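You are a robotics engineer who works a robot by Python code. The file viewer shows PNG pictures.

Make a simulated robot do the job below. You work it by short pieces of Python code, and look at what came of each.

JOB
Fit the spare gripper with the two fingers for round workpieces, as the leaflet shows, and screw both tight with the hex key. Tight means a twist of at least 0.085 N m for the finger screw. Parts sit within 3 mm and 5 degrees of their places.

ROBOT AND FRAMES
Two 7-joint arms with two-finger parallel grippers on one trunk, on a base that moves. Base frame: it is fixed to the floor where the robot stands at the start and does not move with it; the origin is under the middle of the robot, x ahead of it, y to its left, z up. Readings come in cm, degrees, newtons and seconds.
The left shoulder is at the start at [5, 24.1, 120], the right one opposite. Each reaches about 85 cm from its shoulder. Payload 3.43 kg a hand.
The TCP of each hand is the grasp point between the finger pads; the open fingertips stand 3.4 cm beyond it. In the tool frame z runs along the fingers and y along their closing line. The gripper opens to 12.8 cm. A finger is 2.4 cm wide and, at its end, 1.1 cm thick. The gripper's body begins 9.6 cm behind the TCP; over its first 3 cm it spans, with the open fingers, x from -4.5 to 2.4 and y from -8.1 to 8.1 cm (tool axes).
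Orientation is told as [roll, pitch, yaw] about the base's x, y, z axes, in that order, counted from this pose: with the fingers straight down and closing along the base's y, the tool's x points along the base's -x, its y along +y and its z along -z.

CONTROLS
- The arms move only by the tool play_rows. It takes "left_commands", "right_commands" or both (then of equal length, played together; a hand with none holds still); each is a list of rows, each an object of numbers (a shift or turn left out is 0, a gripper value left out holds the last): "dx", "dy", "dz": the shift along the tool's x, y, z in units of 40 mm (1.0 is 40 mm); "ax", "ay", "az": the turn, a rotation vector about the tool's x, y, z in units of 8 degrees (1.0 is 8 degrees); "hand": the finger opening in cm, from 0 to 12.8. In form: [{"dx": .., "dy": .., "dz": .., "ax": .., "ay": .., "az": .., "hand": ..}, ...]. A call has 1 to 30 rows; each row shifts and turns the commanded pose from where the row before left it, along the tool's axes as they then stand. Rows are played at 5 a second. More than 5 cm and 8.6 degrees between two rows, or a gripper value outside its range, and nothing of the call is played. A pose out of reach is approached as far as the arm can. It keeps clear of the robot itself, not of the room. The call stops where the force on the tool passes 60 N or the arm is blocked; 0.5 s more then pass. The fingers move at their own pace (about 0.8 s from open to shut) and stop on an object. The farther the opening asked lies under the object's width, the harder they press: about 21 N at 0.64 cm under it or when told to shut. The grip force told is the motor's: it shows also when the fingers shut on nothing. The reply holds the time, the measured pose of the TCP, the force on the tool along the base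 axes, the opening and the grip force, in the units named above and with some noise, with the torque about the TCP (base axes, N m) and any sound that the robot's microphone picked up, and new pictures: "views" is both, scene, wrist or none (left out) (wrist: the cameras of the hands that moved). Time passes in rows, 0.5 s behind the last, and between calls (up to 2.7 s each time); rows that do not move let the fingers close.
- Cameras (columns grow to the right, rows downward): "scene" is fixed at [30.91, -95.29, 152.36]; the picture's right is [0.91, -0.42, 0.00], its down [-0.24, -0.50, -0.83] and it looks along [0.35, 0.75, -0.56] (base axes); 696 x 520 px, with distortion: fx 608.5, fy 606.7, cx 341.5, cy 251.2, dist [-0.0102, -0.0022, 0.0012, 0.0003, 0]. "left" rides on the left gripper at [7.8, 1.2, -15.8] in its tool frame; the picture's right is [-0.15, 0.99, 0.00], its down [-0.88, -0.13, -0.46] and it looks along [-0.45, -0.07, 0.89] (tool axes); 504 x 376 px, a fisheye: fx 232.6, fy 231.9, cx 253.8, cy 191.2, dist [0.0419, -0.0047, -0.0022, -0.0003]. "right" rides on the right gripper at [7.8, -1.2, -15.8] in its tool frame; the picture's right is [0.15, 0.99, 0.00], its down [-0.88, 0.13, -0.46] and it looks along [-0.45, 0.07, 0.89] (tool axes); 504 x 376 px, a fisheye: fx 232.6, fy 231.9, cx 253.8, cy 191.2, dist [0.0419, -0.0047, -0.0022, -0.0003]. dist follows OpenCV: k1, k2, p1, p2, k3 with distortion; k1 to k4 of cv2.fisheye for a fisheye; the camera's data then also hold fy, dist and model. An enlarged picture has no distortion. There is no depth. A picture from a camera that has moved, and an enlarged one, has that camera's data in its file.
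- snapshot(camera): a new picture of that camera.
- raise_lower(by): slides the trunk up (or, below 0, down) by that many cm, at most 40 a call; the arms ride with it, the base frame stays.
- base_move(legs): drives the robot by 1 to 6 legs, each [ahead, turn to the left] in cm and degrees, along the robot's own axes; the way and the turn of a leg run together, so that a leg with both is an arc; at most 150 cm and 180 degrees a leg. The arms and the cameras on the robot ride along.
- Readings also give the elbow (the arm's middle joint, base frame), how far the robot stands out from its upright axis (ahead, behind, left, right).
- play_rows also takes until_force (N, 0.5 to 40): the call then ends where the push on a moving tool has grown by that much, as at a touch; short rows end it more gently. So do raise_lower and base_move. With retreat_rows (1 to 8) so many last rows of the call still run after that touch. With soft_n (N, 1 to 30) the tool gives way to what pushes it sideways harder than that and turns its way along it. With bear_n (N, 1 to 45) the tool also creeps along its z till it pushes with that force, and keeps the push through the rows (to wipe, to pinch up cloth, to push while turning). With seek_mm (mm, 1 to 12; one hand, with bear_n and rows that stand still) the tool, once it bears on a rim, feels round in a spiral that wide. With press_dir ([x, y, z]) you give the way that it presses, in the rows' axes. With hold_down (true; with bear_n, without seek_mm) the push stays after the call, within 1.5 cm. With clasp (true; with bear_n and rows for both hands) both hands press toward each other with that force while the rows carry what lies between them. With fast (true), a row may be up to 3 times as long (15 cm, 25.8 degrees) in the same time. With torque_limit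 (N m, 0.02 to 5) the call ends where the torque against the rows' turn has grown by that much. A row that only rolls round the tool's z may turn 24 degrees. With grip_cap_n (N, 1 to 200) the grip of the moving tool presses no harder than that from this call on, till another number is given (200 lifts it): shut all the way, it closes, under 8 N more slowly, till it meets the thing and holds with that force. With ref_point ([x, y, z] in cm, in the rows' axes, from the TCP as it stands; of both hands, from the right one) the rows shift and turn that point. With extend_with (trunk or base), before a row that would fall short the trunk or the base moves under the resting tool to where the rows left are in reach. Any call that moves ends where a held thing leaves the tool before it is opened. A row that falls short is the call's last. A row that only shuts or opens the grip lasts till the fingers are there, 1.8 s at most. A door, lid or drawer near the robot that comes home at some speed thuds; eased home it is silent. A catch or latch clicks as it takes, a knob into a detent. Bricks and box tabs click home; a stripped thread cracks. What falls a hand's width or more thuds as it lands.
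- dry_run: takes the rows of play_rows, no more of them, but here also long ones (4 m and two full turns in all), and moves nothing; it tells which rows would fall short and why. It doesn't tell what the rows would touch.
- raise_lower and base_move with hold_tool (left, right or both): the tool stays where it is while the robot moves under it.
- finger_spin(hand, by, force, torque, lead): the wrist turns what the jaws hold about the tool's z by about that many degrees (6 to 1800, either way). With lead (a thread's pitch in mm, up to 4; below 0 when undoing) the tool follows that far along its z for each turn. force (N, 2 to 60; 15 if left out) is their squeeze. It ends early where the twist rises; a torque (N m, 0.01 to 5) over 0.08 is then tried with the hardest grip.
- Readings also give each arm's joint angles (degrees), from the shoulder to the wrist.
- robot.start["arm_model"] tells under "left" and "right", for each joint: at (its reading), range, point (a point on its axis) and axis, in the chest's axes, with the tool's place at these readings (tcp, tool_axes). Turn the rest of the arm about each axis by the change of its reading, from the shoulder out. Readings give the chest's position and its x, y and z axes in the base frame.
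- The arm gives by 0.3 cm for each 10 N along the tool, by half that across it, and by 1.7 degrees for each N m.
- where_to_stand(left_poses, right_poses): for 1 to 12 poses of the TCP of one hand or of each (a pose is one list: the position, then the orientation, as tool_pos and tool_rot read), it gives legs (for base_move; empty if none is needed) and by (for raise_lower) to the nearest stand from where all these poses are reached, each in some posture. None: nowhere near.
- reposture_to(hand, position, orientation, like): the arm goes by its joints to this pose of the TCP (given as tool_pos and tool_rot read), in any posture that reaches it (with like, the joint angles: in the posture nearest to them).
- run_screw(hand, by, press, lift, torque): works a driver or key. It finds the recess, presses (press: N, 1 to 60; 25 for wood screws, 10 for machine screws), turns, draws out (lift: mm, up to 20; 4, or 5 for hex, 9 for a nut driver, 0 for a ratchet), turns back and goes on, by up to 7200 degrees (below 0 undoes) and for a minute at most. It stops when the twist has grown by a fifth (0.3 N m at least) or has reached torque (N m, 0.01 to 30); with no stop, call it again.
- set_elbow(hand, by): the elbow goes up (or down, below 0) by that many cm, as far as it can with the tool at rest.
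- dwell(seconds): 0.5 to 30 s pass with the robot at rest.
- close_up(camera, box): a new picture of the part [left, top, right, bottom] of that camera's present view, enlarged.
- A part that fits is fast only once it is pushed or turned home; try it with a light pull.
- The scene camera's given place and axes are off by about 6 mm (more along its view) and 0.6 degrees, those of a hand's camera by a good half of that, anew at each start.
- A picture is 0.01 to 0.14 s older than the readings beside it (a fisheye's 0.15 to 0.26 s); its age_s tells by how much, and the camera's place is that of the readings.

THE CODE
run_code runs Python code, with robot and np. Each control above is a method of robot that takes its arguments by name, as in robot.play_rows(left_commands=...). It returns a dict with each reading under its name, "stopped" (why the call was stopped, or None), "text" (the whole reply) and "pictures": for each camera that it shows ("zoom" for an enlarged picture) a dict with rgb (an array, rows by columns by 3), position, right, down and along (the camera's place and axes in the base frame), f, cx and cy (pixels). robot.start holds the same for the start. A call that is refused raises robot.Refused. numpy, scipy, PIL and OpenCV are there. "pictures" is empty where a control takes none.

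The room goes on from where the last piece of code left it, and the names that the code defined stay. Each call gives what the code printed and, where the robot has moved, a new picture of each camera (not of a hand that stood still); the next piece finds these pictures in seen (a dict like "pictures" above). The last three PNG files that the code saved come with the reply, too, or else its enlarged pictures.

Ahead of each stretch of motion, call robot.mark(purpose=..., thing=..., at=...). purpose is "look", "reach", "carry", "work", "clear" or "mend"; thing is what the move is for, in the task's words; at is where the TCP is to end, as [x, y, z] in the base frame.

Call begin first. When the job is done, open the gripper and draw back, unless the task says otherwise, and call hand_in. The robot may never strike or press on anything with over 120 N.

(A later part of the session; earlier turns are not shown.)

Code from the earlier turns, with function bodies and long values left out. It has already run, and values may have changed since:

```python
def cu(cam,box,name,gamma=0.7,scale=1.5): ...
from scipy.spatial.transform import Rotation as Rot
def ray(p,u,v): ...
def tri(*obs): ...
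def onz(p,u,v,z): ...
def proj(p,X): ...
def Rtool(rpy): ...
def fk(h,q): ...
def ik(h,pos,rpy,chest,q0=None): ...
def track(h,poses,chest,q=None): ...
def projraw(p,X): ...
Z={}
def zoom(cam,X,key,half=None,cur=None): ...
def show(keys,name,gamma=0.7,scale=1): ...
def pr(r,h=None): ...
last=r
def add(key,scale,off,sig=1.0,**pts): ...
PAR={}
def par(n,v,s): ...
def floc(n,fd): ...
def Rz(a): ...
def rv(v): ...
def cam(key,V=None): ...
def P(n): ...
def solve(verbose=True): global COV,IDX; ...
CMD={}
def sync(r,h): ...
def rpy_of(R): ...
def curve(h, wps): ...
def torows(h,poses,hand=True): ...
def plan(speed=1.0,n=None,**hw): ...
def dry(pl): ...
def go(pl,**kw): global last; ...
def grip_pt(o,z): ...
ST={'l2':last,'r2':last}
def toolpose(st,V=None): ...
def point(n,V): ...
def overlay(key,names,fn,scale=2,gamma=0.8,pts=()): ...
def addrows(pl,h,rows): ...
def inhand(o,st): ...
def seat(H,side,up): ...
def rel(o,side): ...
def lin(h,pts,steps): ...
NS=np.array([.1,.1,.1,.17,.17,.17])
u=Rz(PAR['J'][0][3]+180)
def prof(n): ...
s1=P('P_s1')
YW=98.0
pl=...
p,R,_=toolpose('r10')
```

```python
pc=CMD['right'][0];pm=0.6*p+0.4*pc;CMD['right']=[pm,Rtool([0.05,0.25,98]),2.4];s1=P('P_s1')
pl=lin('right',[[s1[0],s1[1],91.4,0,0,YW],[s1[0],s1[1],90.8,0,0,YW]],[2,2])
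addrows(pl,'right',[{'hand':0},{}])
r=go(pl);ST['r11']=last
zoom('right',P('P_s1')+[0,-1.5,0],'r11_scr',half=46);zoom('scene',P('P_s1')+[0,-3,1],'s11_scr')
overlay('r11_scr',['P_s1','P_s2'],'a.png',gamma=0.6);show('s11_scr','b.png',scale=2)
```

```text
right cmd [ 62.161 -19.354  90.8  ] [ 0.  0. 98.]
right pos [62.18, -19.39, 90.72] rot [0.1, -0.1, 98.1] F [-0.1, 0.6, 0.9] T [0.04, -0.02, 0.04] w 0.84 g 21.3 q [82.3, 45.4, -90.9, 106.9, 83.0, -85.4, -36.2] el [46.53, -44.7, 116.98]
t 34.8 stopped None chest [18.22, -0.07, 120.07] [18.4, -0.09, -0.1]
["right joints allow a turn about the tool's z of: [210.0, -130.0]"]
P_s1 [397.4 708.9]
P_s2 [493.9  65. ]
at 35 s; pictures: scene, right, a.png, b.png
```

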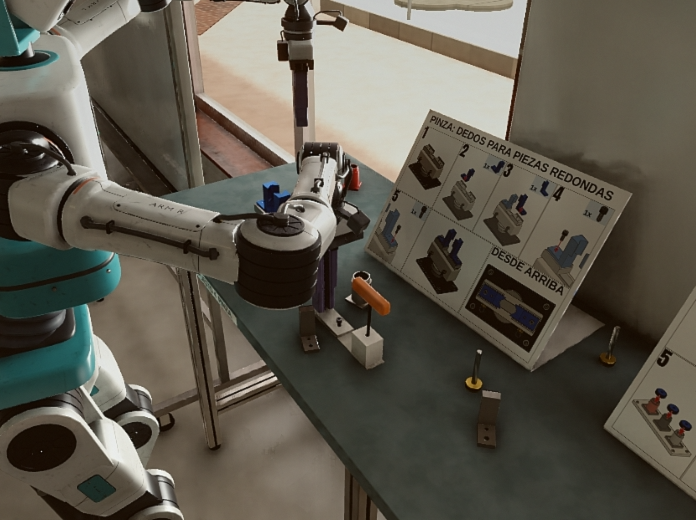

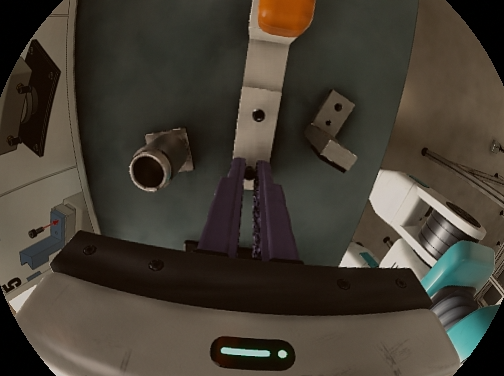

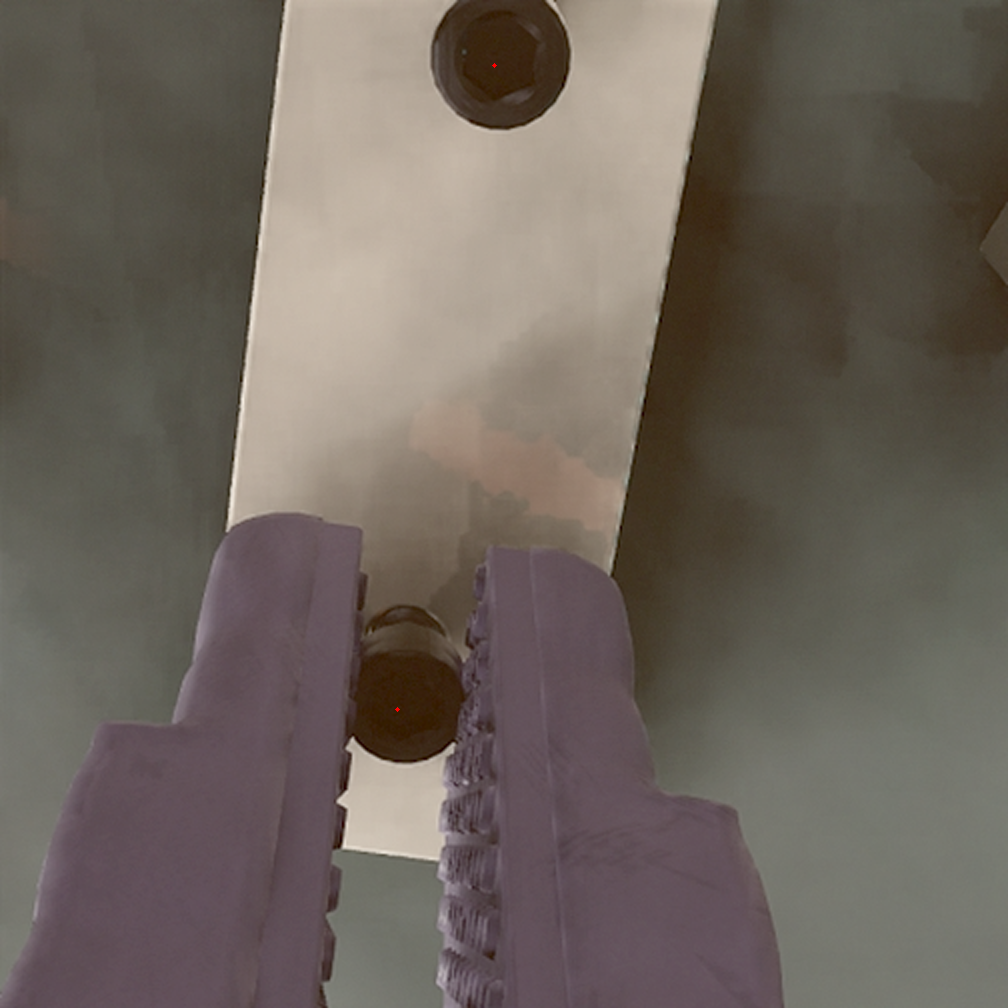

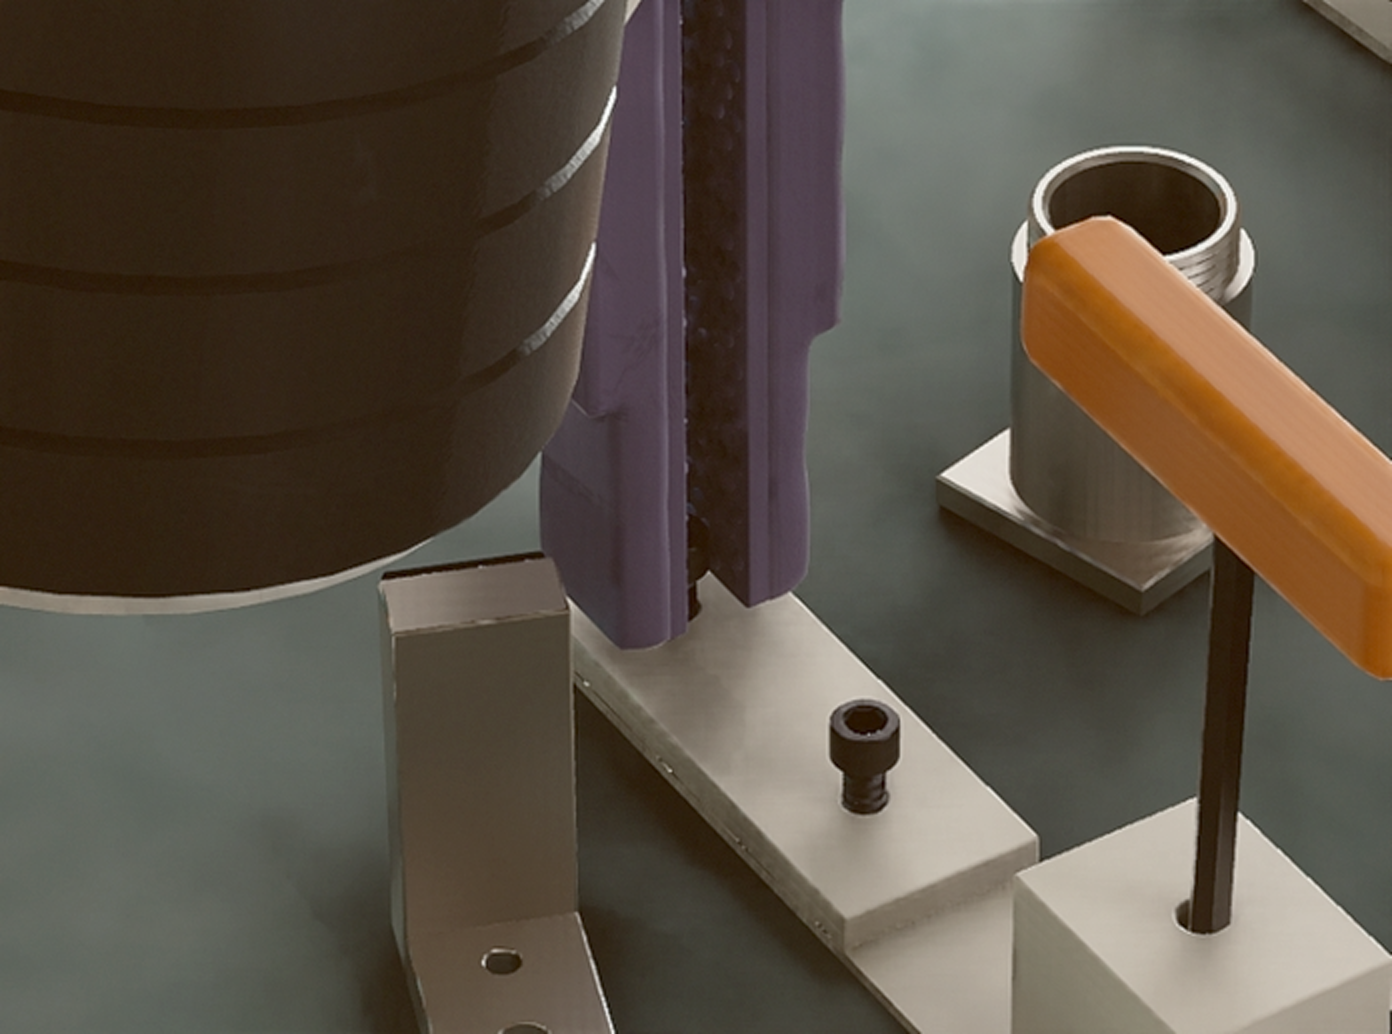

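```python
par('n_r11',np.zeros(6),NS)
add('r11_scr',2,0,P_s2=(500,57),T_r11m=(362,529),T_r11p=(489,547));add('r11_scr',2,0,sig=2,P_s1=(408,706))
add('s11_scr',2,0,T_r11m=(749,608),T_r11p=(686,632))
solve(['n_r11','P_s1','P_s2'])
p,R,_=toolpose('r11');print(p,rpy_of(R),R.T@(P('P_s1')-p));HS=R.T@(P('P_s1')-p)
hL=P('F_big');print(hL,P('J_hL'))
pc=CMD['right'][0]
pl=plan(speed=0.9,right=[[*(pc+[0,0,2.5]),0,0,YW],[61.9,-14.5,104,0,0,YW],[61.1,-5.5,108.7,0,0,YW],[60.25,1.5,108.7,0,0,YW],[hL[0],hL[1],105.5,0,0,YW],[hL[0],hL[1],102.2,0,0,YW]])
addrows(pl,'right',[{}])
print(pl['right'][2])
robot.mark(purpose='carry',thing='first finger screw',at=[float(hL[0]),float(hL[1]),100.7])
r=go(pl);ST['r12']=ST['l12']=last
zoom('right',hL+[0,-1,1],'r12_s',half=46);zoom('left',P('J_pL')+[0,-1,2],'l12_J',half=40);zoom('scene',P('J_pL')+[0,-2,1],'s12_J')
show('r12_s','a.png',scale=2,gamma=0.6);show('l12_J','b.png',scale=2);show('s12_J','c.png',scale=2)
```

```text
P_s1 [ 62.159 -19.362  88.214] +- [0.033 0.044 0.076]
P_s2 [ 62.867 -24.305  88.234] +- [0.035 0.048 0.077]
n_r11 [-0.019  0.068  0.005 -0.06  -0.138 -0.123] +- [0.036 0.04  0.051 0.071 0.093 0.146]
rms 0.5845483262884095 it 3
  big ('r10_scr', 'P_s1') [0.396 2.534]
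[ 62.161 -19.322  90.725] [-0.028 -0.021 97.977] [0.04  0.009 2.511]
[59.959  3.654 97.03 ] [59.924  3.639 96.255]
[[ 62.161 -19.354  92.134   0.      0.     98.      0.   ]
 [ 62.155 -19.229  94.794   0.      0.     98.      0.   ]
 [ 62.109 -18.296  97.987   0.      0.     98.      0.   ]
 [ 62.03  -16.781 100.952   0.      0.     98.      0.   ]
 [ 61.92  -14.822 103.643   0.      0.     98.      0.   ]
 [ 61.741 -12.367 105.882   0.      0.     98.      0.   ]
 [ 61.493  -9.536 107.617   0.      0.     98.      0.   ]
 [ 61.19   -6.39  108.636   0.      0.     98.      0.   ]
 [ 60.828  -3.079 108.7     0.      0.     98.      0.   ]
 [ 60.415   0.229 108.7     0.      0.     98.      0.   ]
 [ 60.05    2.994 107.41    0.      0.     98.      0.   ]
 [ 59.959   3.654 105.105   0.      0.     98.      0.   ]
 [ 59.959   3.654 103.475   0.      0.     98.      0.   ]
 [ 59.959   3.654 102.55    0.      0.     98.      0.   ]
 [ 59.959   3.654 102.2     0.      0.     98.      0.   ]]
right cmd [ 59.959   3.654 102.2  ] [ 0.  0. 98.]
right pos [60.08, 3.66, 102.17] rot [0.1, 0.0, 98.1] F [-0.3, 0.6, 0.4] T [-0.01, 0.01, -0.01] w 0.84 g 21.1 q [96.0, 6.8, -86.7, 89.0, 95.9, -94.0, -15.5] el [54.36, -25.93, 123.42]
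t 38.3 stopped None chest [18.31, -0.02, 120.11] [18.4, -0.09, -0.1]
["right joints allow a turn about the tool's z of: [190.0, -150.0]"]
at 38 s; pictures: scene, right, a.png, b.png, c.png
```

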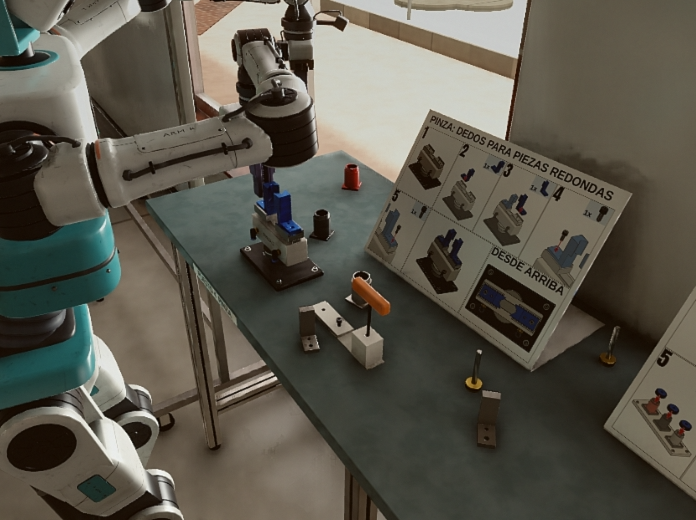

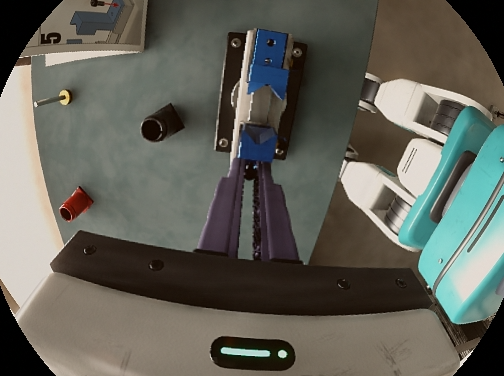

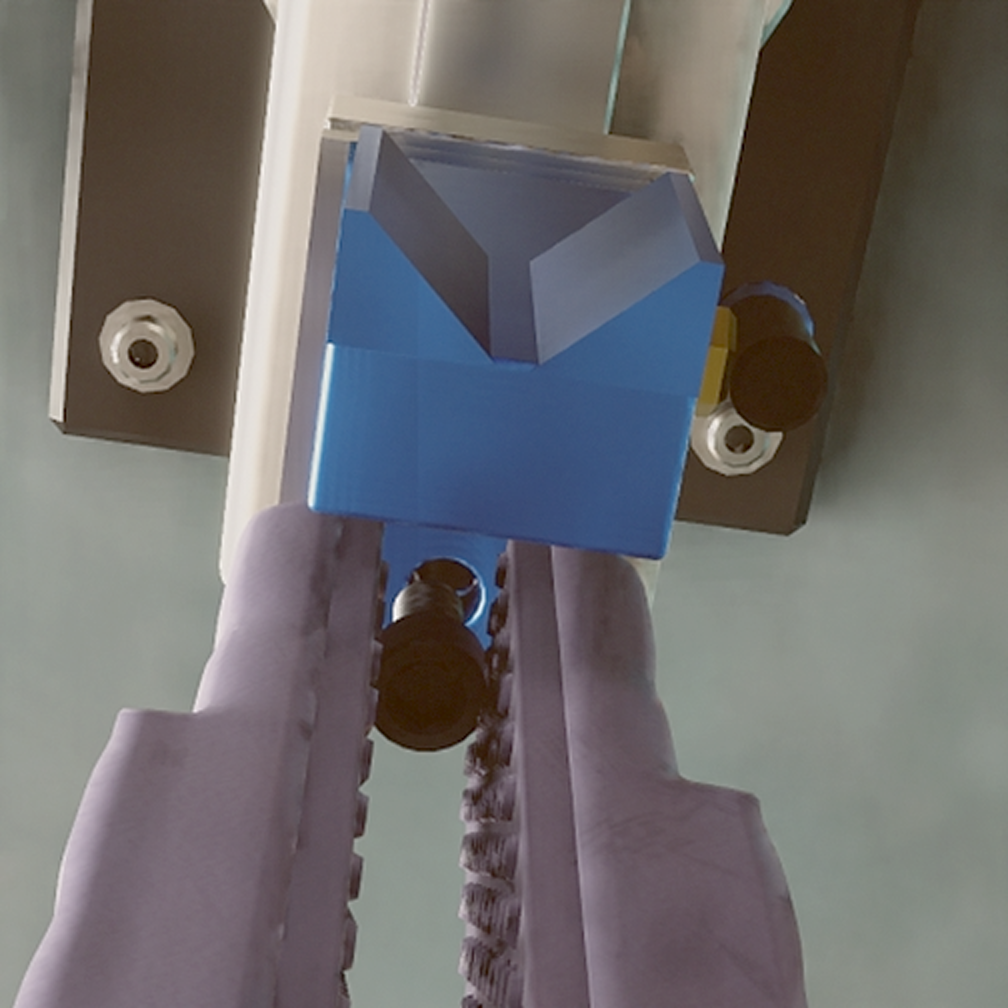

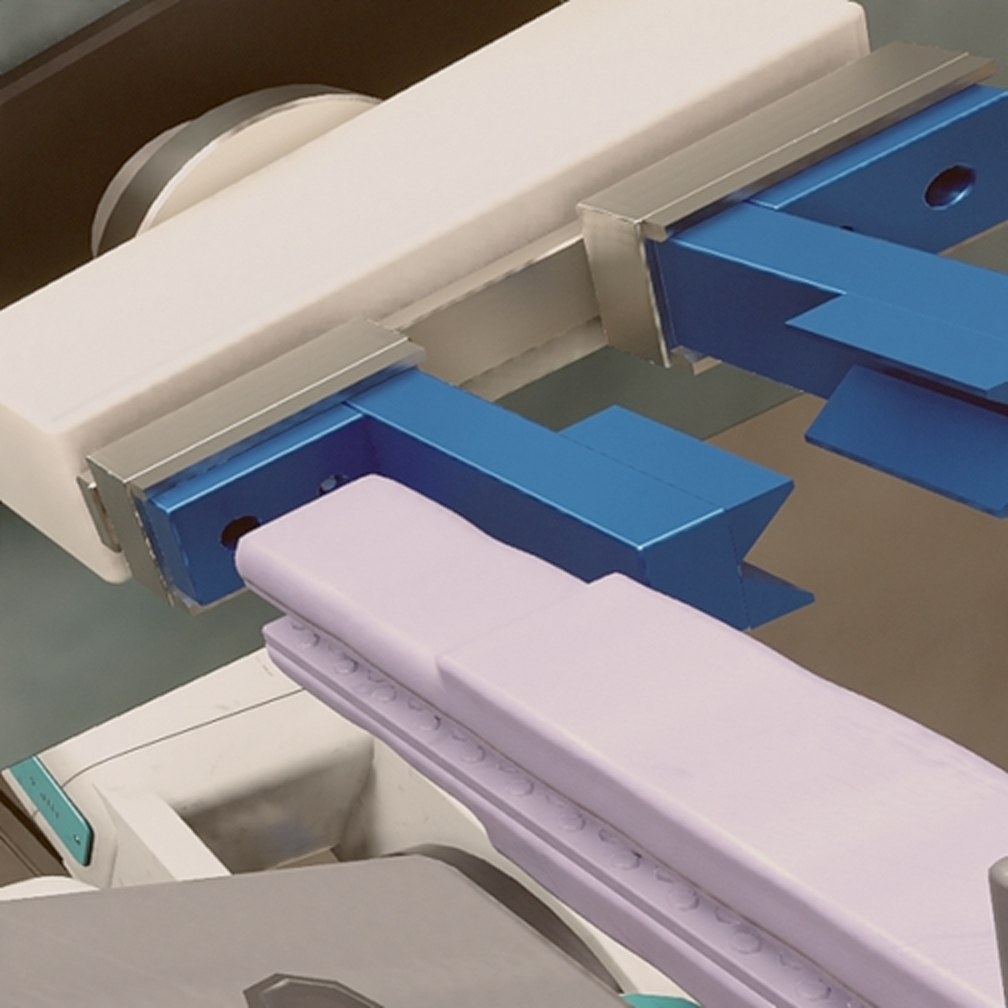

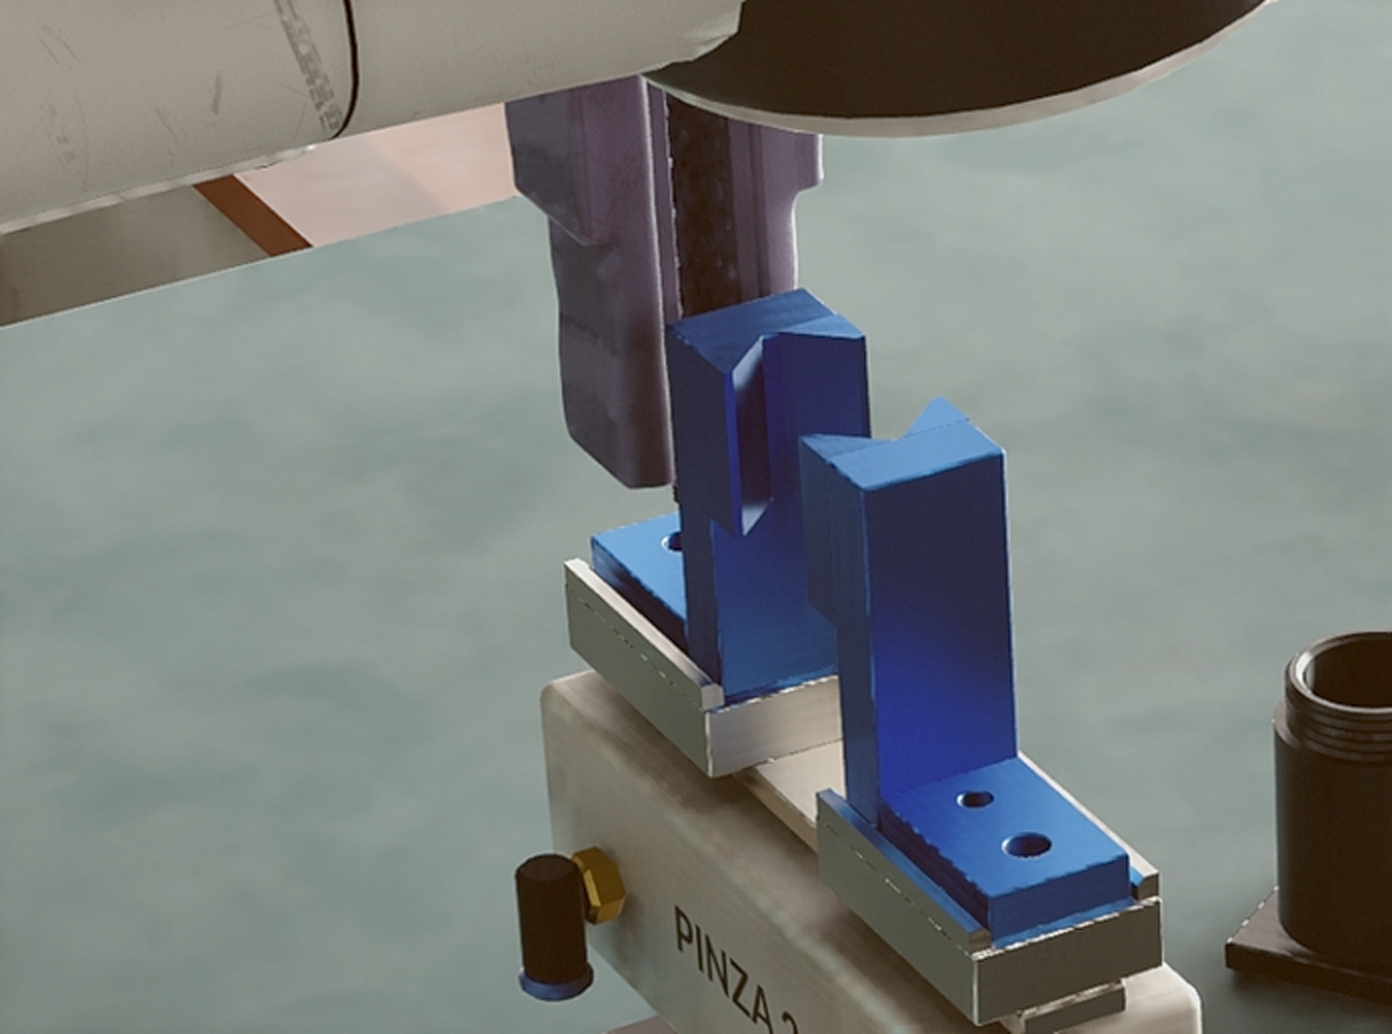

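```python
par('n_r12',np.zeros(6),NS)
add('r12_s',2,0,F_vm=(343,208),F_vp=(724,264),F_tm=(308,511),F_tp=(667,559),F_big=(448,597),P_bbl=(142,352),P_bfl=(739,438))
add('s12_J',2,0,M_big=(1027,845),M_small=(975,799),M_em=(989,897),M_ep=(1129,853),M_tm=(863,489),M_tp=(1005,451),M_vm=(800,437),M_vp=(941,396))
zoom('right',P('J_pR')+[0,0,2],'r12_M',half=46)
solve(['n_r12','F','M','J'])
print(rel('F','L'),rel('M','R'))
p,R,_=toolpose('r12');print(p,rpy_of(R),'hole in tool',R.T@(P('F_big')-p),R.T@(P('J_hL')-p))
def intool(key,u,v,zt,scale=2):
    p,R,_=toolpose(key.split('_')[0]);o,d=ray(cam(key),(u+.5)/scale-.5,(v+.5)/scale-.5);o=R.T@(o-p);d=R.T@d
    return o+d*(zt-o[2])/d[2]
print('head',intool('r12_s',429,695,2.51),intool('r11_scr',408,706,2.51),'tip edge',intool('r12_s',433,582,4.4),'hole',intool('r12_s',448,597,(R.T@(P('F_big')-p))[2]))
def circ(c,r,R=np.eye(3),n=16): return [np.array(c)+R@[r*np.cos(a),r*np.sin(a),0] for a in np.arange(n)*2*np.pi/n]
overlay('r12_s',[],'a.png',gamma=0.5,pts=circ(P('F_big'),.35)+circ(p+R@HS,.5)+circ(p+R@(HS+[0,0,1.9]),.3))
overlay('s12_J',[],'b.png',pts=circ(P('F_big'),.35,n=8)+circ(p+R@(HS+[0,0,1.9]),.3,n=8))
overlay('r12_M',['M_big','M_small','P_bbr','P_bfr'],'c.png')
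```

```text
J [60.696 -1.908 96.26  98.029  5.594  4.     0.55 ] +- [0.03  0.036 0.073 0.122 0.014 0.012 0.019]
F [60.143  2.054 96.292  0.059 -0.182 98.014] +- [0.034 0.036 0.074 0.188 0.157 0.206]
M [ 61.266  -5.835  96.304  -0.114   0.225 -81.899] +- [0.035 0.045 0.074 0.262 0.194 0.33 ]
n_r12 [ 0.154  0.016 -0.047  0.094  0.03  -0.108] +- [0.046 0.051 0.062 0.109 0.112 0.143]
rms 0.5949113951879389 it 8
  big ('l4_J', 'E_tm') [2.469 0.567]
  big ('r10_scr', 'P_s1') [0.403 2.537]
(array([ 0.001, -0.006,  0.032]), array([ 0.059, -0.182, -0.015])) (array([-0.032,  0.016,  0.044]), array([-0.114,  0.225,  0.072]))
[ 60.234   3.676 102.123] [ 0.116 -0.097 97.992] hole in tool [-0.003  0.304  5.082] [0.01  0.31  5.863]
head [0.109 0.189 2.51 ] [0.031 0.029 2.51 ] tip edge [0.359 0.158 4.4  ] hole [-0.016  0.335  5.082]
M_big [474.2 383.9]
M_small [445.  581.2]
P_bbr [168.6 382.7]
P_bfr [705.4 475. ]
at 38 s; pictures: a.png, b.png, c.png
```

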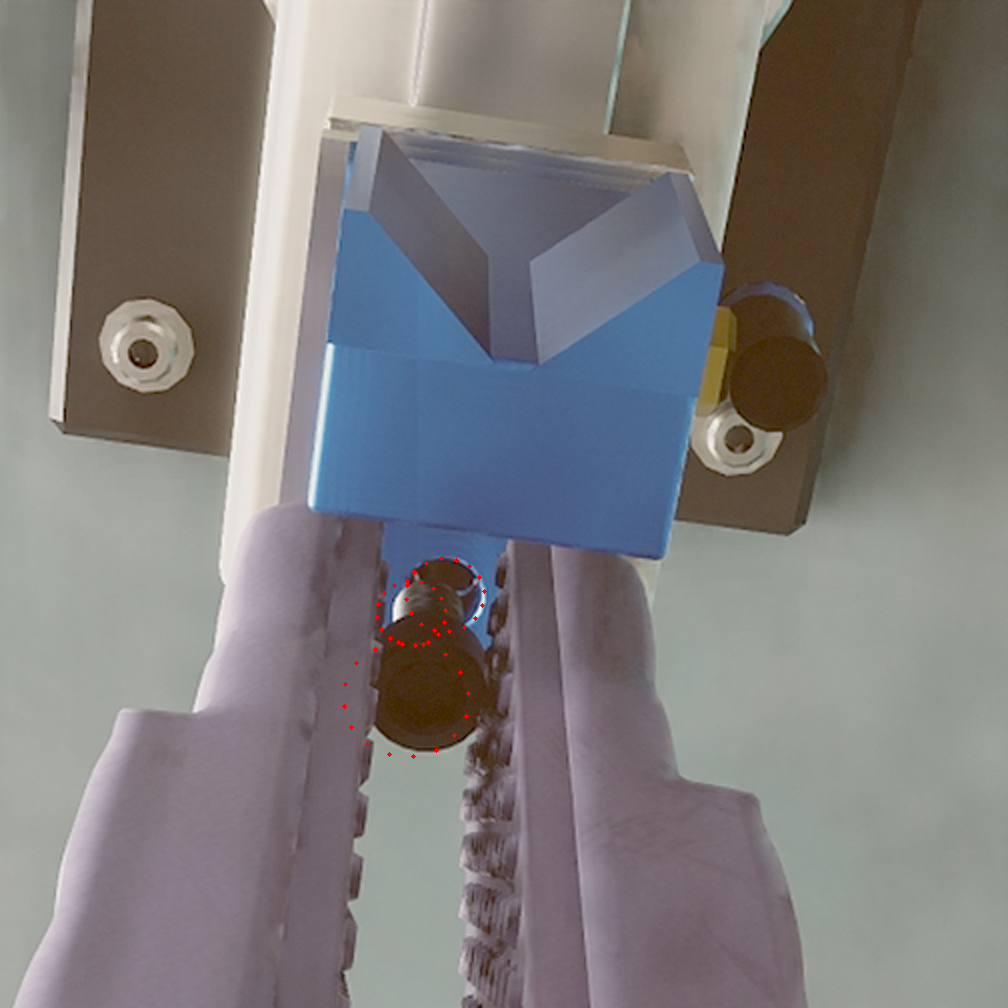

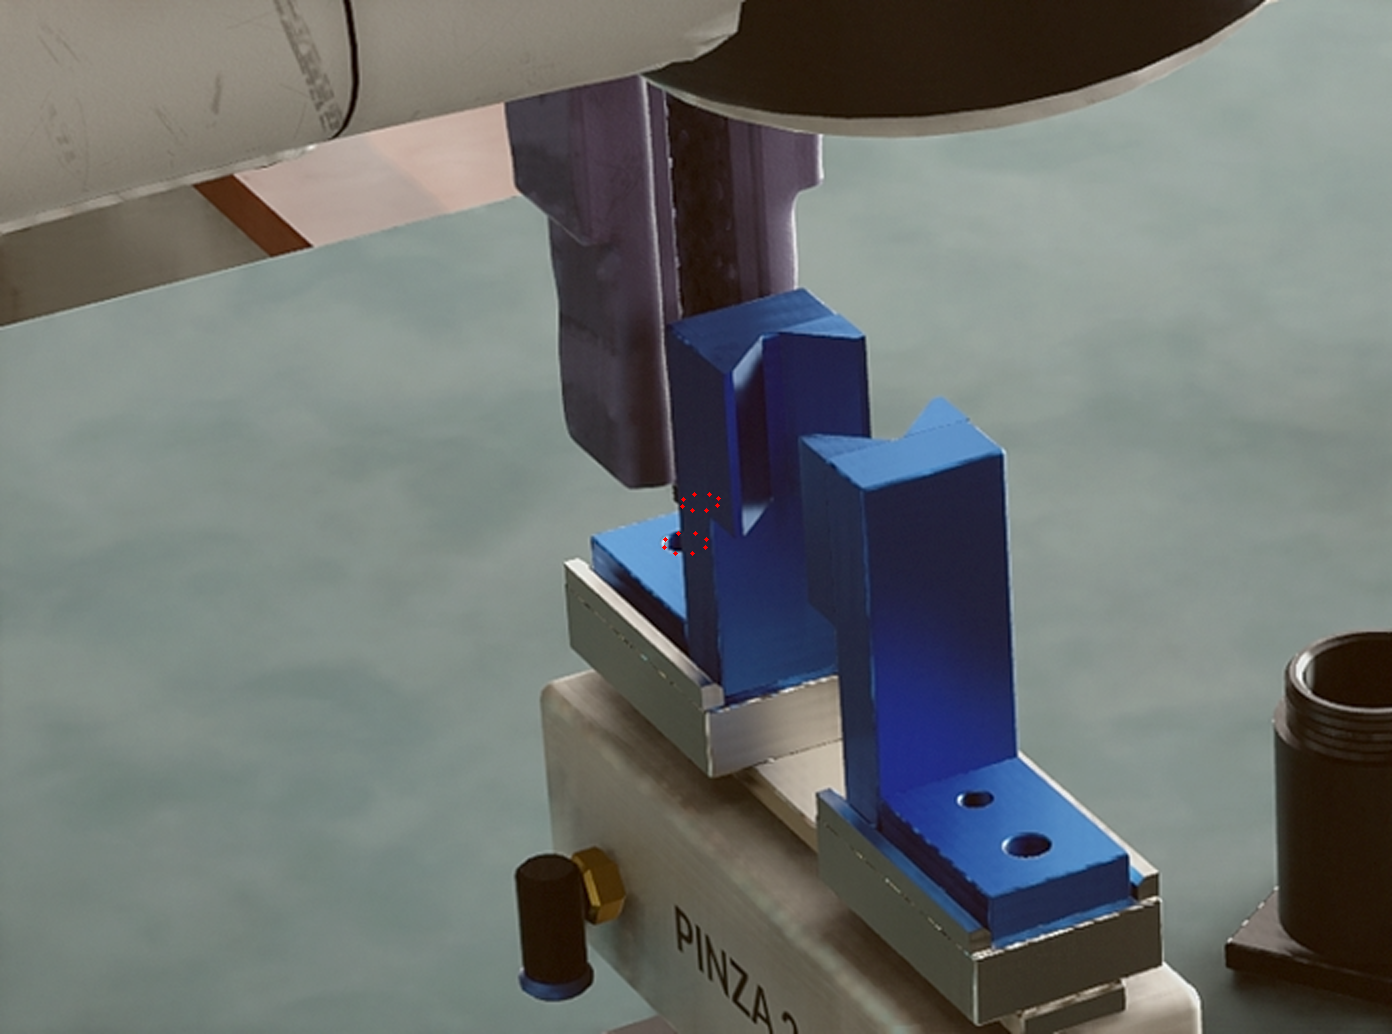

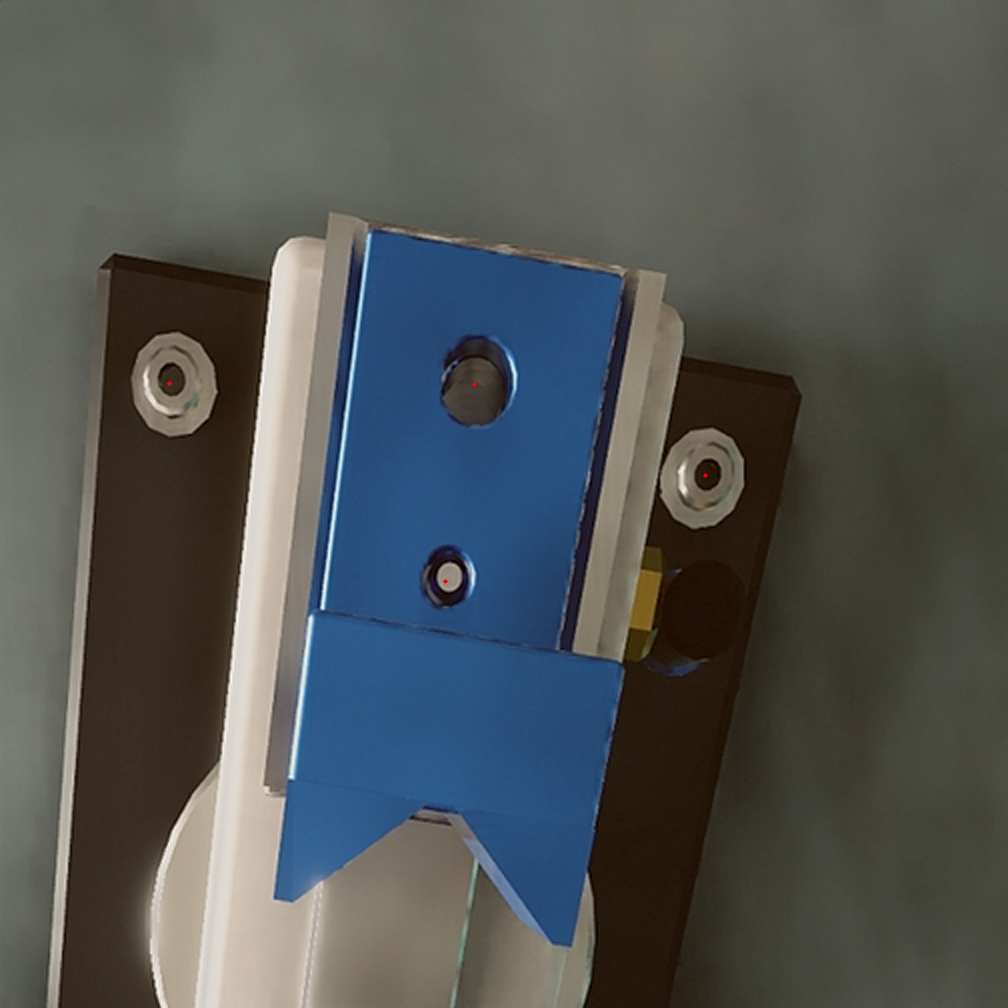

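```python
ST['l0']=ST['r0']=robot.start
seenst={}
for k,pz in Z.items():
    st=k.split('_')[0]
    if pz['cam']!='scene' and st in ST and st not in seenst:
        seenst[st]=pz;h=pz['cam'];r=ST[st];R=Rtool(r[h+'_tool_rot']);C=np.array([pz['right'],pz['down'],pz['along']]).T
        print(st,R.T@(pz['position']-r[h+'_tool_pos']),Rot.from_matrix(R.T@C).as_euler('ZYX',degrees=True))
for k,u_,v_ in (('r11_scr',408,706),('r12_s',429,695),('r11_scr',102,725),('r12_s',120,711),('r11_scr',736,809),('r12_s',756,796)):
    print(k,Z[k]['f'],Z[k]['cx'],Z[k]['cy'],(np.array([u_,v_])/2-[Z[k]['cx'],Z[k]['cy']])/Z[k]['f']*19.5)
```

```text
l0 [  7.838   1.16  -15.836] [ 98.449  -0.052 -27.236]
r0 [  7.641  -1.033 -15.813] [ 81.505   0.078 -27.05 ]
l2 [  7.553   1.232 -15.691] [ 98.263  -0.082 -27.064]
r2 [  7.595  -1.217 -15.699] [ 81.694  -0.018 -27.039]
l3 [  7.713   1.165 -15.971] [ 98.343   0.046 -27.046]
r3 [  7.803  -1.242 -15.952] [ 81.529  -0.03  -27.176]
l4 [  7.769   1.172 -15.772] [ 98.285   0.07  -27.174]
l5 [  7.755   1.206 -15.884] [ 98.481   0.015 -27.031]
l6 [  7.899   1.206 -15.779] [ 98.267  -0.005 -27.091]
r7 [  7.702  -1.274 -15.877] [ 81.425  -0.111 -27.098]
l7 [  7.884   1.214 -15.779] [ 98.264  -0.043 -27.069]
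r8 [  7.828  -1.141 -15.837] [ 81.484  -0.046 -27.192]
l8 [  7.893   1.211 -15.779] [ 98.255  -0.027 -27.082]
r9 [  7.725  -1.323 -15.62 ] [ 81.602   0.121 -27.108]
l9 [  7.884   1.214 -15.779] [ 98.252  -0.027 -27.08 ]
r10 [  7.556  -1.19  -15.858] [ 81.622  -0.002 -26.989]
l10 [  7.884   1.214 -15.779] [ 98.258  -0.033 -27.078]
r11 [  7.664  -1.14  -15.855] [ 81.595  -0.121 -27.024]
r12 [  7.837  -1.029 -15.892] [ 81.645  -0.056 -27.087]
l12 [  7.884   1.214 -15.779] [ 98.252  -0.031 -27.074]
r11_scr 1214.6 222.8 435.5 [-0.302 -1.325]
r12_s 1216.2 233.9 430.2 [-0.311 -1.326]
r11_scr 1214.6 222.8 435.5 [-2.758 -1.172]
r12_s 1216.2 233.9 430.2 [-2.788 -1.198]
r11_scr 1214.6 222.8 435.5 [ 2.331 -0.498]
r12_s 1216.2 233.9 430.2 [ 2.31  -0.516]
at 38 s; pictures: none, as the robot has not moved
```

```python
MNT={'left':(np.array([7.76,1.19,-15.82]),Rot.from_euler('ZYX',[98.4,0,-27.1],degrees=True).as_matrix()),'right':(np.array([7.76,-1.19,-15.82]),Rot.from_euler('ZYX',[81.6,0,-27.1],degrees=True).as_matrix())}
BASEP={}
def basepose(st):
    if st not in BASEP:
        h='left' if st[0]=='l' else 'right';r=ST[st];R=Rtool(r[h+'_tool_rot']);p=np.array(r[h+'_tool_pos'],float)
        pz=[v for k,v in Z.items() if k.split('_')[0]==st][0];C=np.array([pz['right'],pz['down'],pz['along']]).T
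        R=Rot.from_matrix([R,C@MNT[h][1].T]).mean().as_matrix();p=(p+pz['position']-R@MNT[h][0])/2
        BASEP[st]=(p,R,r[h+'_width'])
    return BASEP[st]
def toolpose(st,V=None):
    V=V or {k:v[0] for k,v in PAR.items()}
    p,R,w=basepose(st)
    if 'n_'+st in V:
        n=V['n_'+st];D=rv(n[3:]);c=p-8*R[:,2];p=c+D@(p-c)+n[:3];R=D@R
    return p,R,w
def cam(key,V=None):
    V=V or {k:v[0] for k,v in PAR.items()}
    p=Z[key];c=V['c_'+p['cam']]
    if p['cam']=='scene': C=np.array([p['right'],p['down'],p['along']]).T;pos=p['position']
    else:
        t,R,_=toolpose(key.split('_')[0],V);C=R@MNT[p['cam']][1];pos=t+R@MNT[p['cam']][0]
    pos=pos+C@c[:3];C=C@rv(c[3:])
    return dict(position=pos,right=C[:,0],down=C[:,1],along=C[:,2],f=p['f'],cx=p['cx'],cy=p['cy'])
NS=np.array([.065,.065,.065,.08,.08,.08])
for k in PAR:
    if k.startswith('n_'): PAR[k][2]=NS
add('r12_M',2,0,M_big=(479,381),M_small=(448,576),P_bbr=(171,379),P_bfr=(708,473),M_ep=(368,230),M_em=(624,275),M_tp=(310,610),M_tm=(625,660),M_vp=(275,899),M_vm=(572,947))
solve(False);solve(['c_scene','c_left','c_right','n_r12','F','M','J','fd','tip','zt']+[k for k in PAR if k.startswith('n_')])
print(rel('F','L'),rel('M','R'))
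p,R,_=toolpose('r11');HS=R.T@(P('P_s1')-p);print(HS)
p,R,_=toolpose('r12');print(p,rpy_of(R),'hole in tool',R.T@(P('F_big')-p),R.T@(P('J_hL')-p))
print('head',intool('r12_s',429,695,HS[2]),intool('r11_scr',408,706,HS[2]),'tip edge',intool('r12_s',433,582,4.3),'hole',intool('r12_s',448,597,(R.T@(P('F_big')-p))[2]))
```

```text
Traceback (most recent call last):
  File "code13", line 18, in f
    c=cam(k,V);cs[k]=np.array([c['position'],c['right'],c['down'],c['along']])
  File "code42", line 22, in cam
    t,R,_=toolpose(key.split('_')[0],V);C=R@MNT[p['cam']][1];pos=t+R@MNT[p['cam']][0]
          ~~~~~~~~^^^^^^^^^^^^^^^^^^^^^
  File "code42", line 13, in toolpose
    p,R,w=basepose(st)
          ~~~~~~~~^^^^
  File "code42", line 6, in basepose
    h='left' if st[0]=='l' else 'right';r=ST[st];R=Rtool(r[h+'_tool_rot']);p=np.array(r[h+'_tool_pos'],float)
                                          ~~^^^^
KeyError: 'l1'
at 38 s; pictures: none, as the robot has not moved
```

```python
ST['l1']=ST['r1']={'left_tool_pos':[55.33,3.95,118.74],'left_tool_rot':[0,.1,0],'left_width':12.8,'right_tool_pos':[55.42,-23.7,112.46],'right_tool_rot':[0,-.1,-.1],'right_width':12.8}
solve(False);solve(['c_scene','c_left','c_right','n_r12','F','M','J','fd','tip','zt']+[k for k in PAR if k.startswith('n_')])
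print(rel('F','L'),rel('M','R'))
p,R,_=toolpose('r11');HS=R.T@(P('P_s1')-p);print(HS)
p,R,_=toolpose('r12');print(p,rpy_of(R),'hole in tool',R.T@(P('F_big')-p),R.T@(P('J_hL')-p))
print('head',intool('r12_s',429,695,HS[2]),intool('r11_scr',408,706,HS[2]),'tip edge',intool('r12_s',433,582,4.3),'hole',intool('r12_s',448,597,(R.T@(P('F_big')-p))[2]))
overlay('r12_s',[],'a.png',gamma=0.5,pts=circ(P('F_big'),.35)+circ(p+R@HS,.45)+circ(p+R@(HS+[0,0,1.8]),.3))
overlay('s12_J',[],'b.png',pts=circ(P('F_big'),.35,n=8)+circ(p+R@(HS+[0,0,1.8]),.3,n=8)+[P('T_r12p')])
```

```text
rms 0.5846304631738932 it 5
  big ('r10_scr', 'P_s1') [0.126 2.647]
c_scene [-0.629  0.295 -0.203  0.76  -0.143 -0.402] +- [0.106 0.092 0.119 0.039 0.057 0.048]
c_left [-0.275 -0.003  0.65  -0.14  -0.033 -0.111] +- [0.022 0.046 0.071 0.066 0.056 0.055]
c_right [ 0.41  -0.102  0.585  0.096 -0.049 -0.001] +- [0.024 0.044 0.069 0.066 0.065 0.061]
zt [86.052] +- [0.069]
fd [ 1.19   0.745 -0.795  2.587  1.603 -1.963 -2.791  5.958] +- [0.002 0.013 0.007 0.007 0.008 0.018 0.009 0.016]
J [60.699 -1.913 96.23  98.078  5.59   4.     0.549] +- [0.021 0.024 0.069 0.111 0.013 0.012 0.019]
n_l1 [-0.092  0.011  0.136  0.017  0.065 -0.066] +- [0.043 0.04  0.043 0.057 0.062 0.051]
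n_r1 [-0.102 -0.015 -0.012 -0.008  0.086  0.014] +- [0.04  0.039 0.036 0.059 0.065 0.054]
n_l0 [ 0.01  -0.001 -0.038 -0.009 -0.002  0.019] +- [0.054 0.05  0.057 0.067 0.066 0.072]
n_r0 [-0.015  0.001 -0.     0.006  0.024 -0.017] +- [0.052 0.05  0.054 0.067 0.066 0.068]
tip [1.216 0.08  3.36 ] +- [0.028 0.005 0.058]
n_l2 [-0.004 -0.109 -0.031 -0.047 -0.006  0.033] +- [0.037 0.035 0.037 0.066 0.067 0.061]
n_r2 [ 0.042 -0.021  0.035  0.009 -0.016 -0.027] +- [0.039 0.042 0.04  0.071 0.07  0.076]
n_l3 [-0.075  0.047  0.003  0.014  0.025 -0.   ] +- [0.037 0.041 0.053 0.078 0.078 0.08 ]
n_r3 [ 0.066 -0.017  0.018  0.001 -0.022 -0.008] +- [0.039 0.041 0.039 0.078 0.078 0.078]
n_l4 [ 0.049 -0.069  0.058 -0.04  -0.07  -0.053] +- [0.029 0.044 0.037 0.073 0.069 0.069]
F [60.146  2.056 96.256  0.042 -0.138 98.138] +- [0.025 0.026 0.069 0.18  0.147 0.185]
n_l6 [-0.004 -0.066 -0.041  0.029  0.019  0.043] +- [0.048 0.041 0.046 0.059 0.07  0.066]
n_l7 [ 0.024  0.023 -0.042  0.021 -0.018  0.009] +- [0.049 0.044 0.048 0.063 0.071 0.068]
n_r7 [-0.061  0.047  0.034  0.012  0.019  0.012] +- [0.027 0.031 0.051 0.068 0.067 0.076]
n_l8 [ 0.04   0.016 -0.042  0.019 -0.019  0.027] +- [0.049 0.044 0.048 0.064 0.071 0.069]
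n_r8 [ 0.019  0.024 -0.009 -0.019 -0.005  0.005] +- [0.029 0.032 0.046 0.068 0.067 0.069]
n_r9 [ 0.004  0.002  0.008  0.003 -0.033 -0.004] +- [0.028 0.032 0.05  0.07  0.068 0.076]
n_r10 [ 0.031  0.081 -0.051  0.037 -0.003 -0.008] +- [0.028 0.03  0.039 0.078 0.078 0.078]
n_l10 [ 0.022  0.013 -0.017  0.004  0.002  0.011] +- [0.048 0.044 0.047 0.062 0.07  0.068]
M [ 61.261  -5.845  96.266  -0.284  -0.009 -81.692] +- [0.022 0.028 0.069 0.163 0.126 0.185]
n_r11 [-0.005  0.052 -0.002  0.014  0.002 -0.014] +- [0.028 0.03  0.039 0.078 0.078 0.078]
n_r12 [ 0.064 -0.02  -0.005  0.06   0.    -0.002] +- [0.025 0.03  0.038 0.061 0.06  0.064]
rms 0.5846313138347689 it 0
  big ('r10_scr', 'P_s1') [0.126 2.647]
(array([ 0.008, -0.011,  0.026]), array([ 0.042, -0.138,  0.06 ])) (array([-0.028,  0.005,  0.036]), array([-0.284, -0.01 ,  0.229]))
[0.094 0.003 2.531]
[ 60.075   3.6   102.2  ] [ 0.063 -0.057 98.076] hole in tool [-0.057  0.142  5.195] [-0.038  0.151  5.97 ]
head [0.093 0.025 2.531] [0.093 0.034 2.531] tip edge [ 0.381 -0.008  4.3  ] hole [-0.072  0.179  5.195]
at 38 s; pictures: a.png, b.png
```

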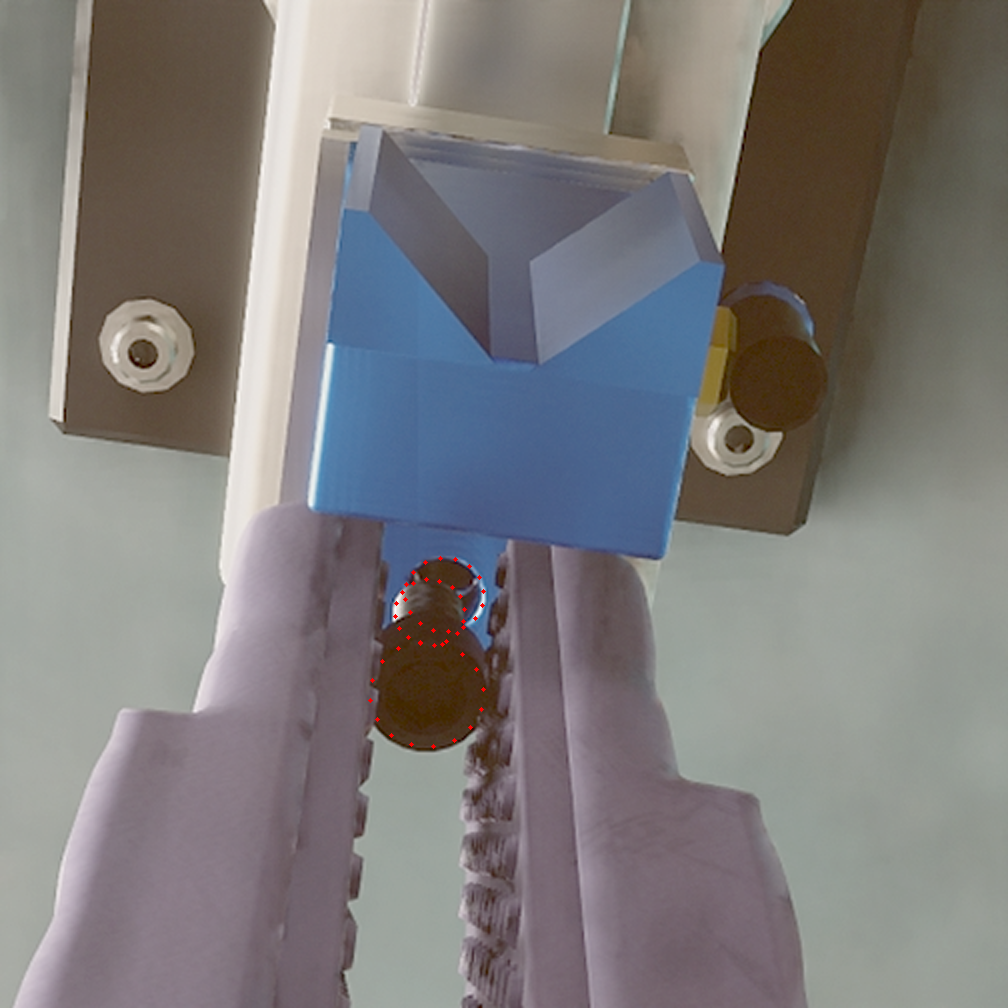

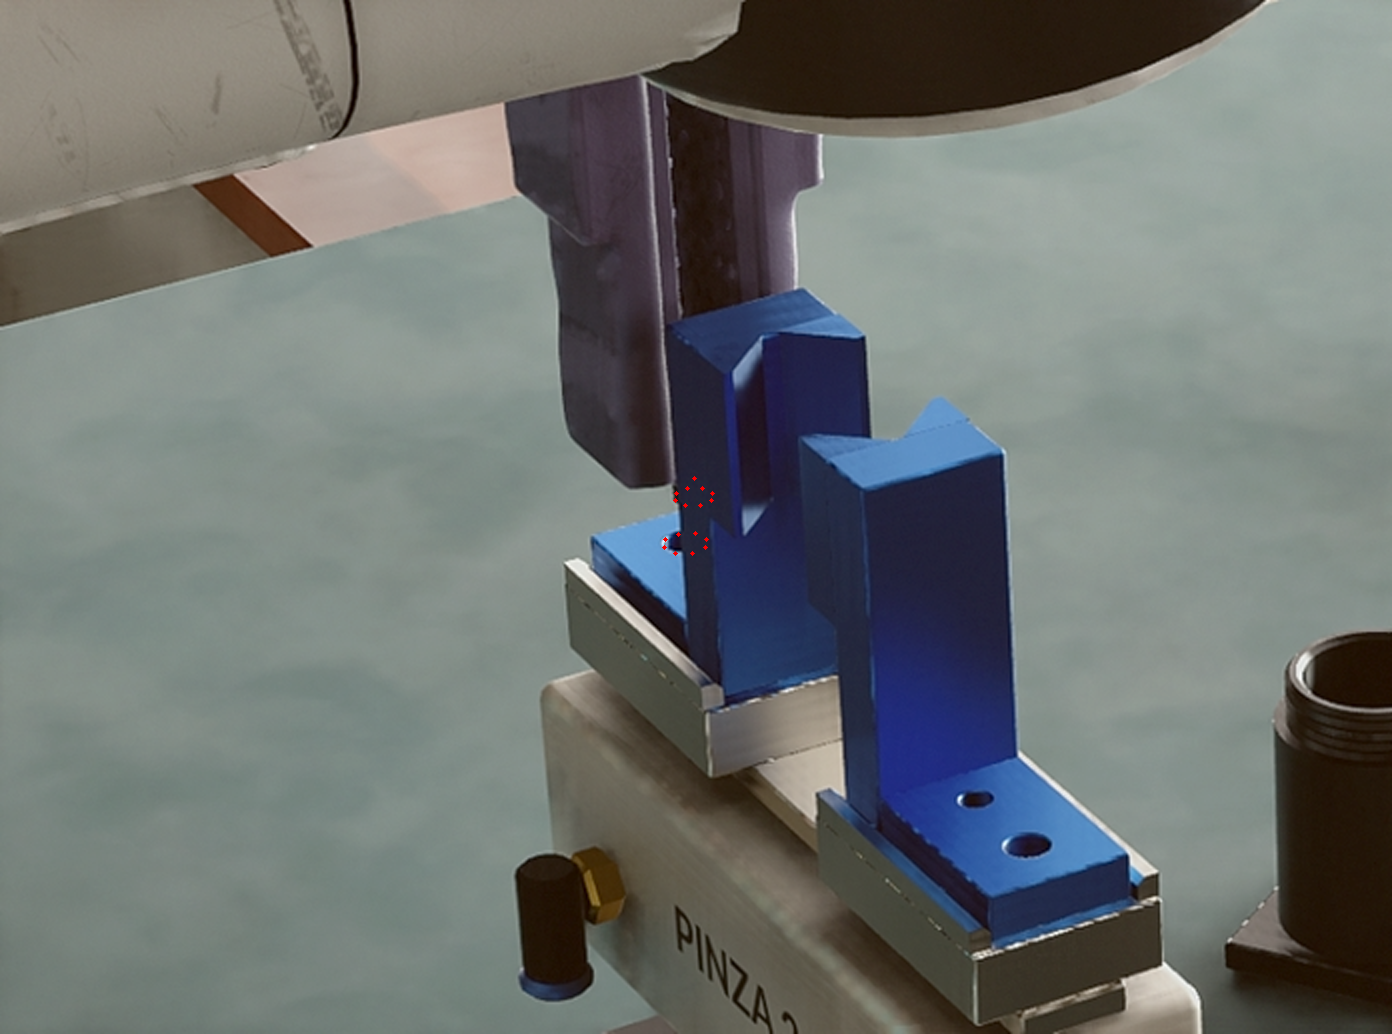

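```python
p,R,_=toolpose('r12');CMD['right']=[p,R,0];e=rpy_of(R)
q=p+R@[-0.135,0.145,0.45]
pl=lin('right',[[*q,*e],[*(q-[0,0,1.5]),*e]],[2,9])
r=go(pl,until_force=3);ST['r13']=ST['l13']=last
zoom('right',hL+[0,-1,1],'r13_s',half=46);zoom('left',P('J_pL')+[0,-1,2],'l13_J',half=40);zoom('scene',P('J_pL')+[0,-2,1],'s13_J')
show('r13_s','a.png',scale=2,gamma=0.6);show(['l13_J','s13_J'],'b.png',scale=1)
```

```text
right cmd [ 59.912   3.714 100.25 ] [ 0.063 -0.057 98.076]
right pos [59.89, 3.8, 100.57] rot [0.1, -0.1, 98.1] F [0.6, 0.3, -0.2] T [-0.02, -0.03, -0.02] w 0.84 g 20.7 q [94.4, 6.9, -87.7, 89.7, 94.4, -92.8, -15.1] el [54.49, -25.6, 122.58]
t 41.0 stopped stopped in row 11 (right hand): the force on the tool changed by as much as was asked; the commanded pose now lies on the row's line, as far along as the tool got chest [18.3, -0.02, 120.11] [18.4, -0.09, -0.1]
["right joints allow a turn about the tool's z of: [190.0, -150.0]", "stopped in row 11 (right hand): the force on the tool changed by as much as was asked; the commanded pose now lies on the row's line, as far along as the tool got"]
at 41 s; pictures: scene, right, a.png, b.png
```

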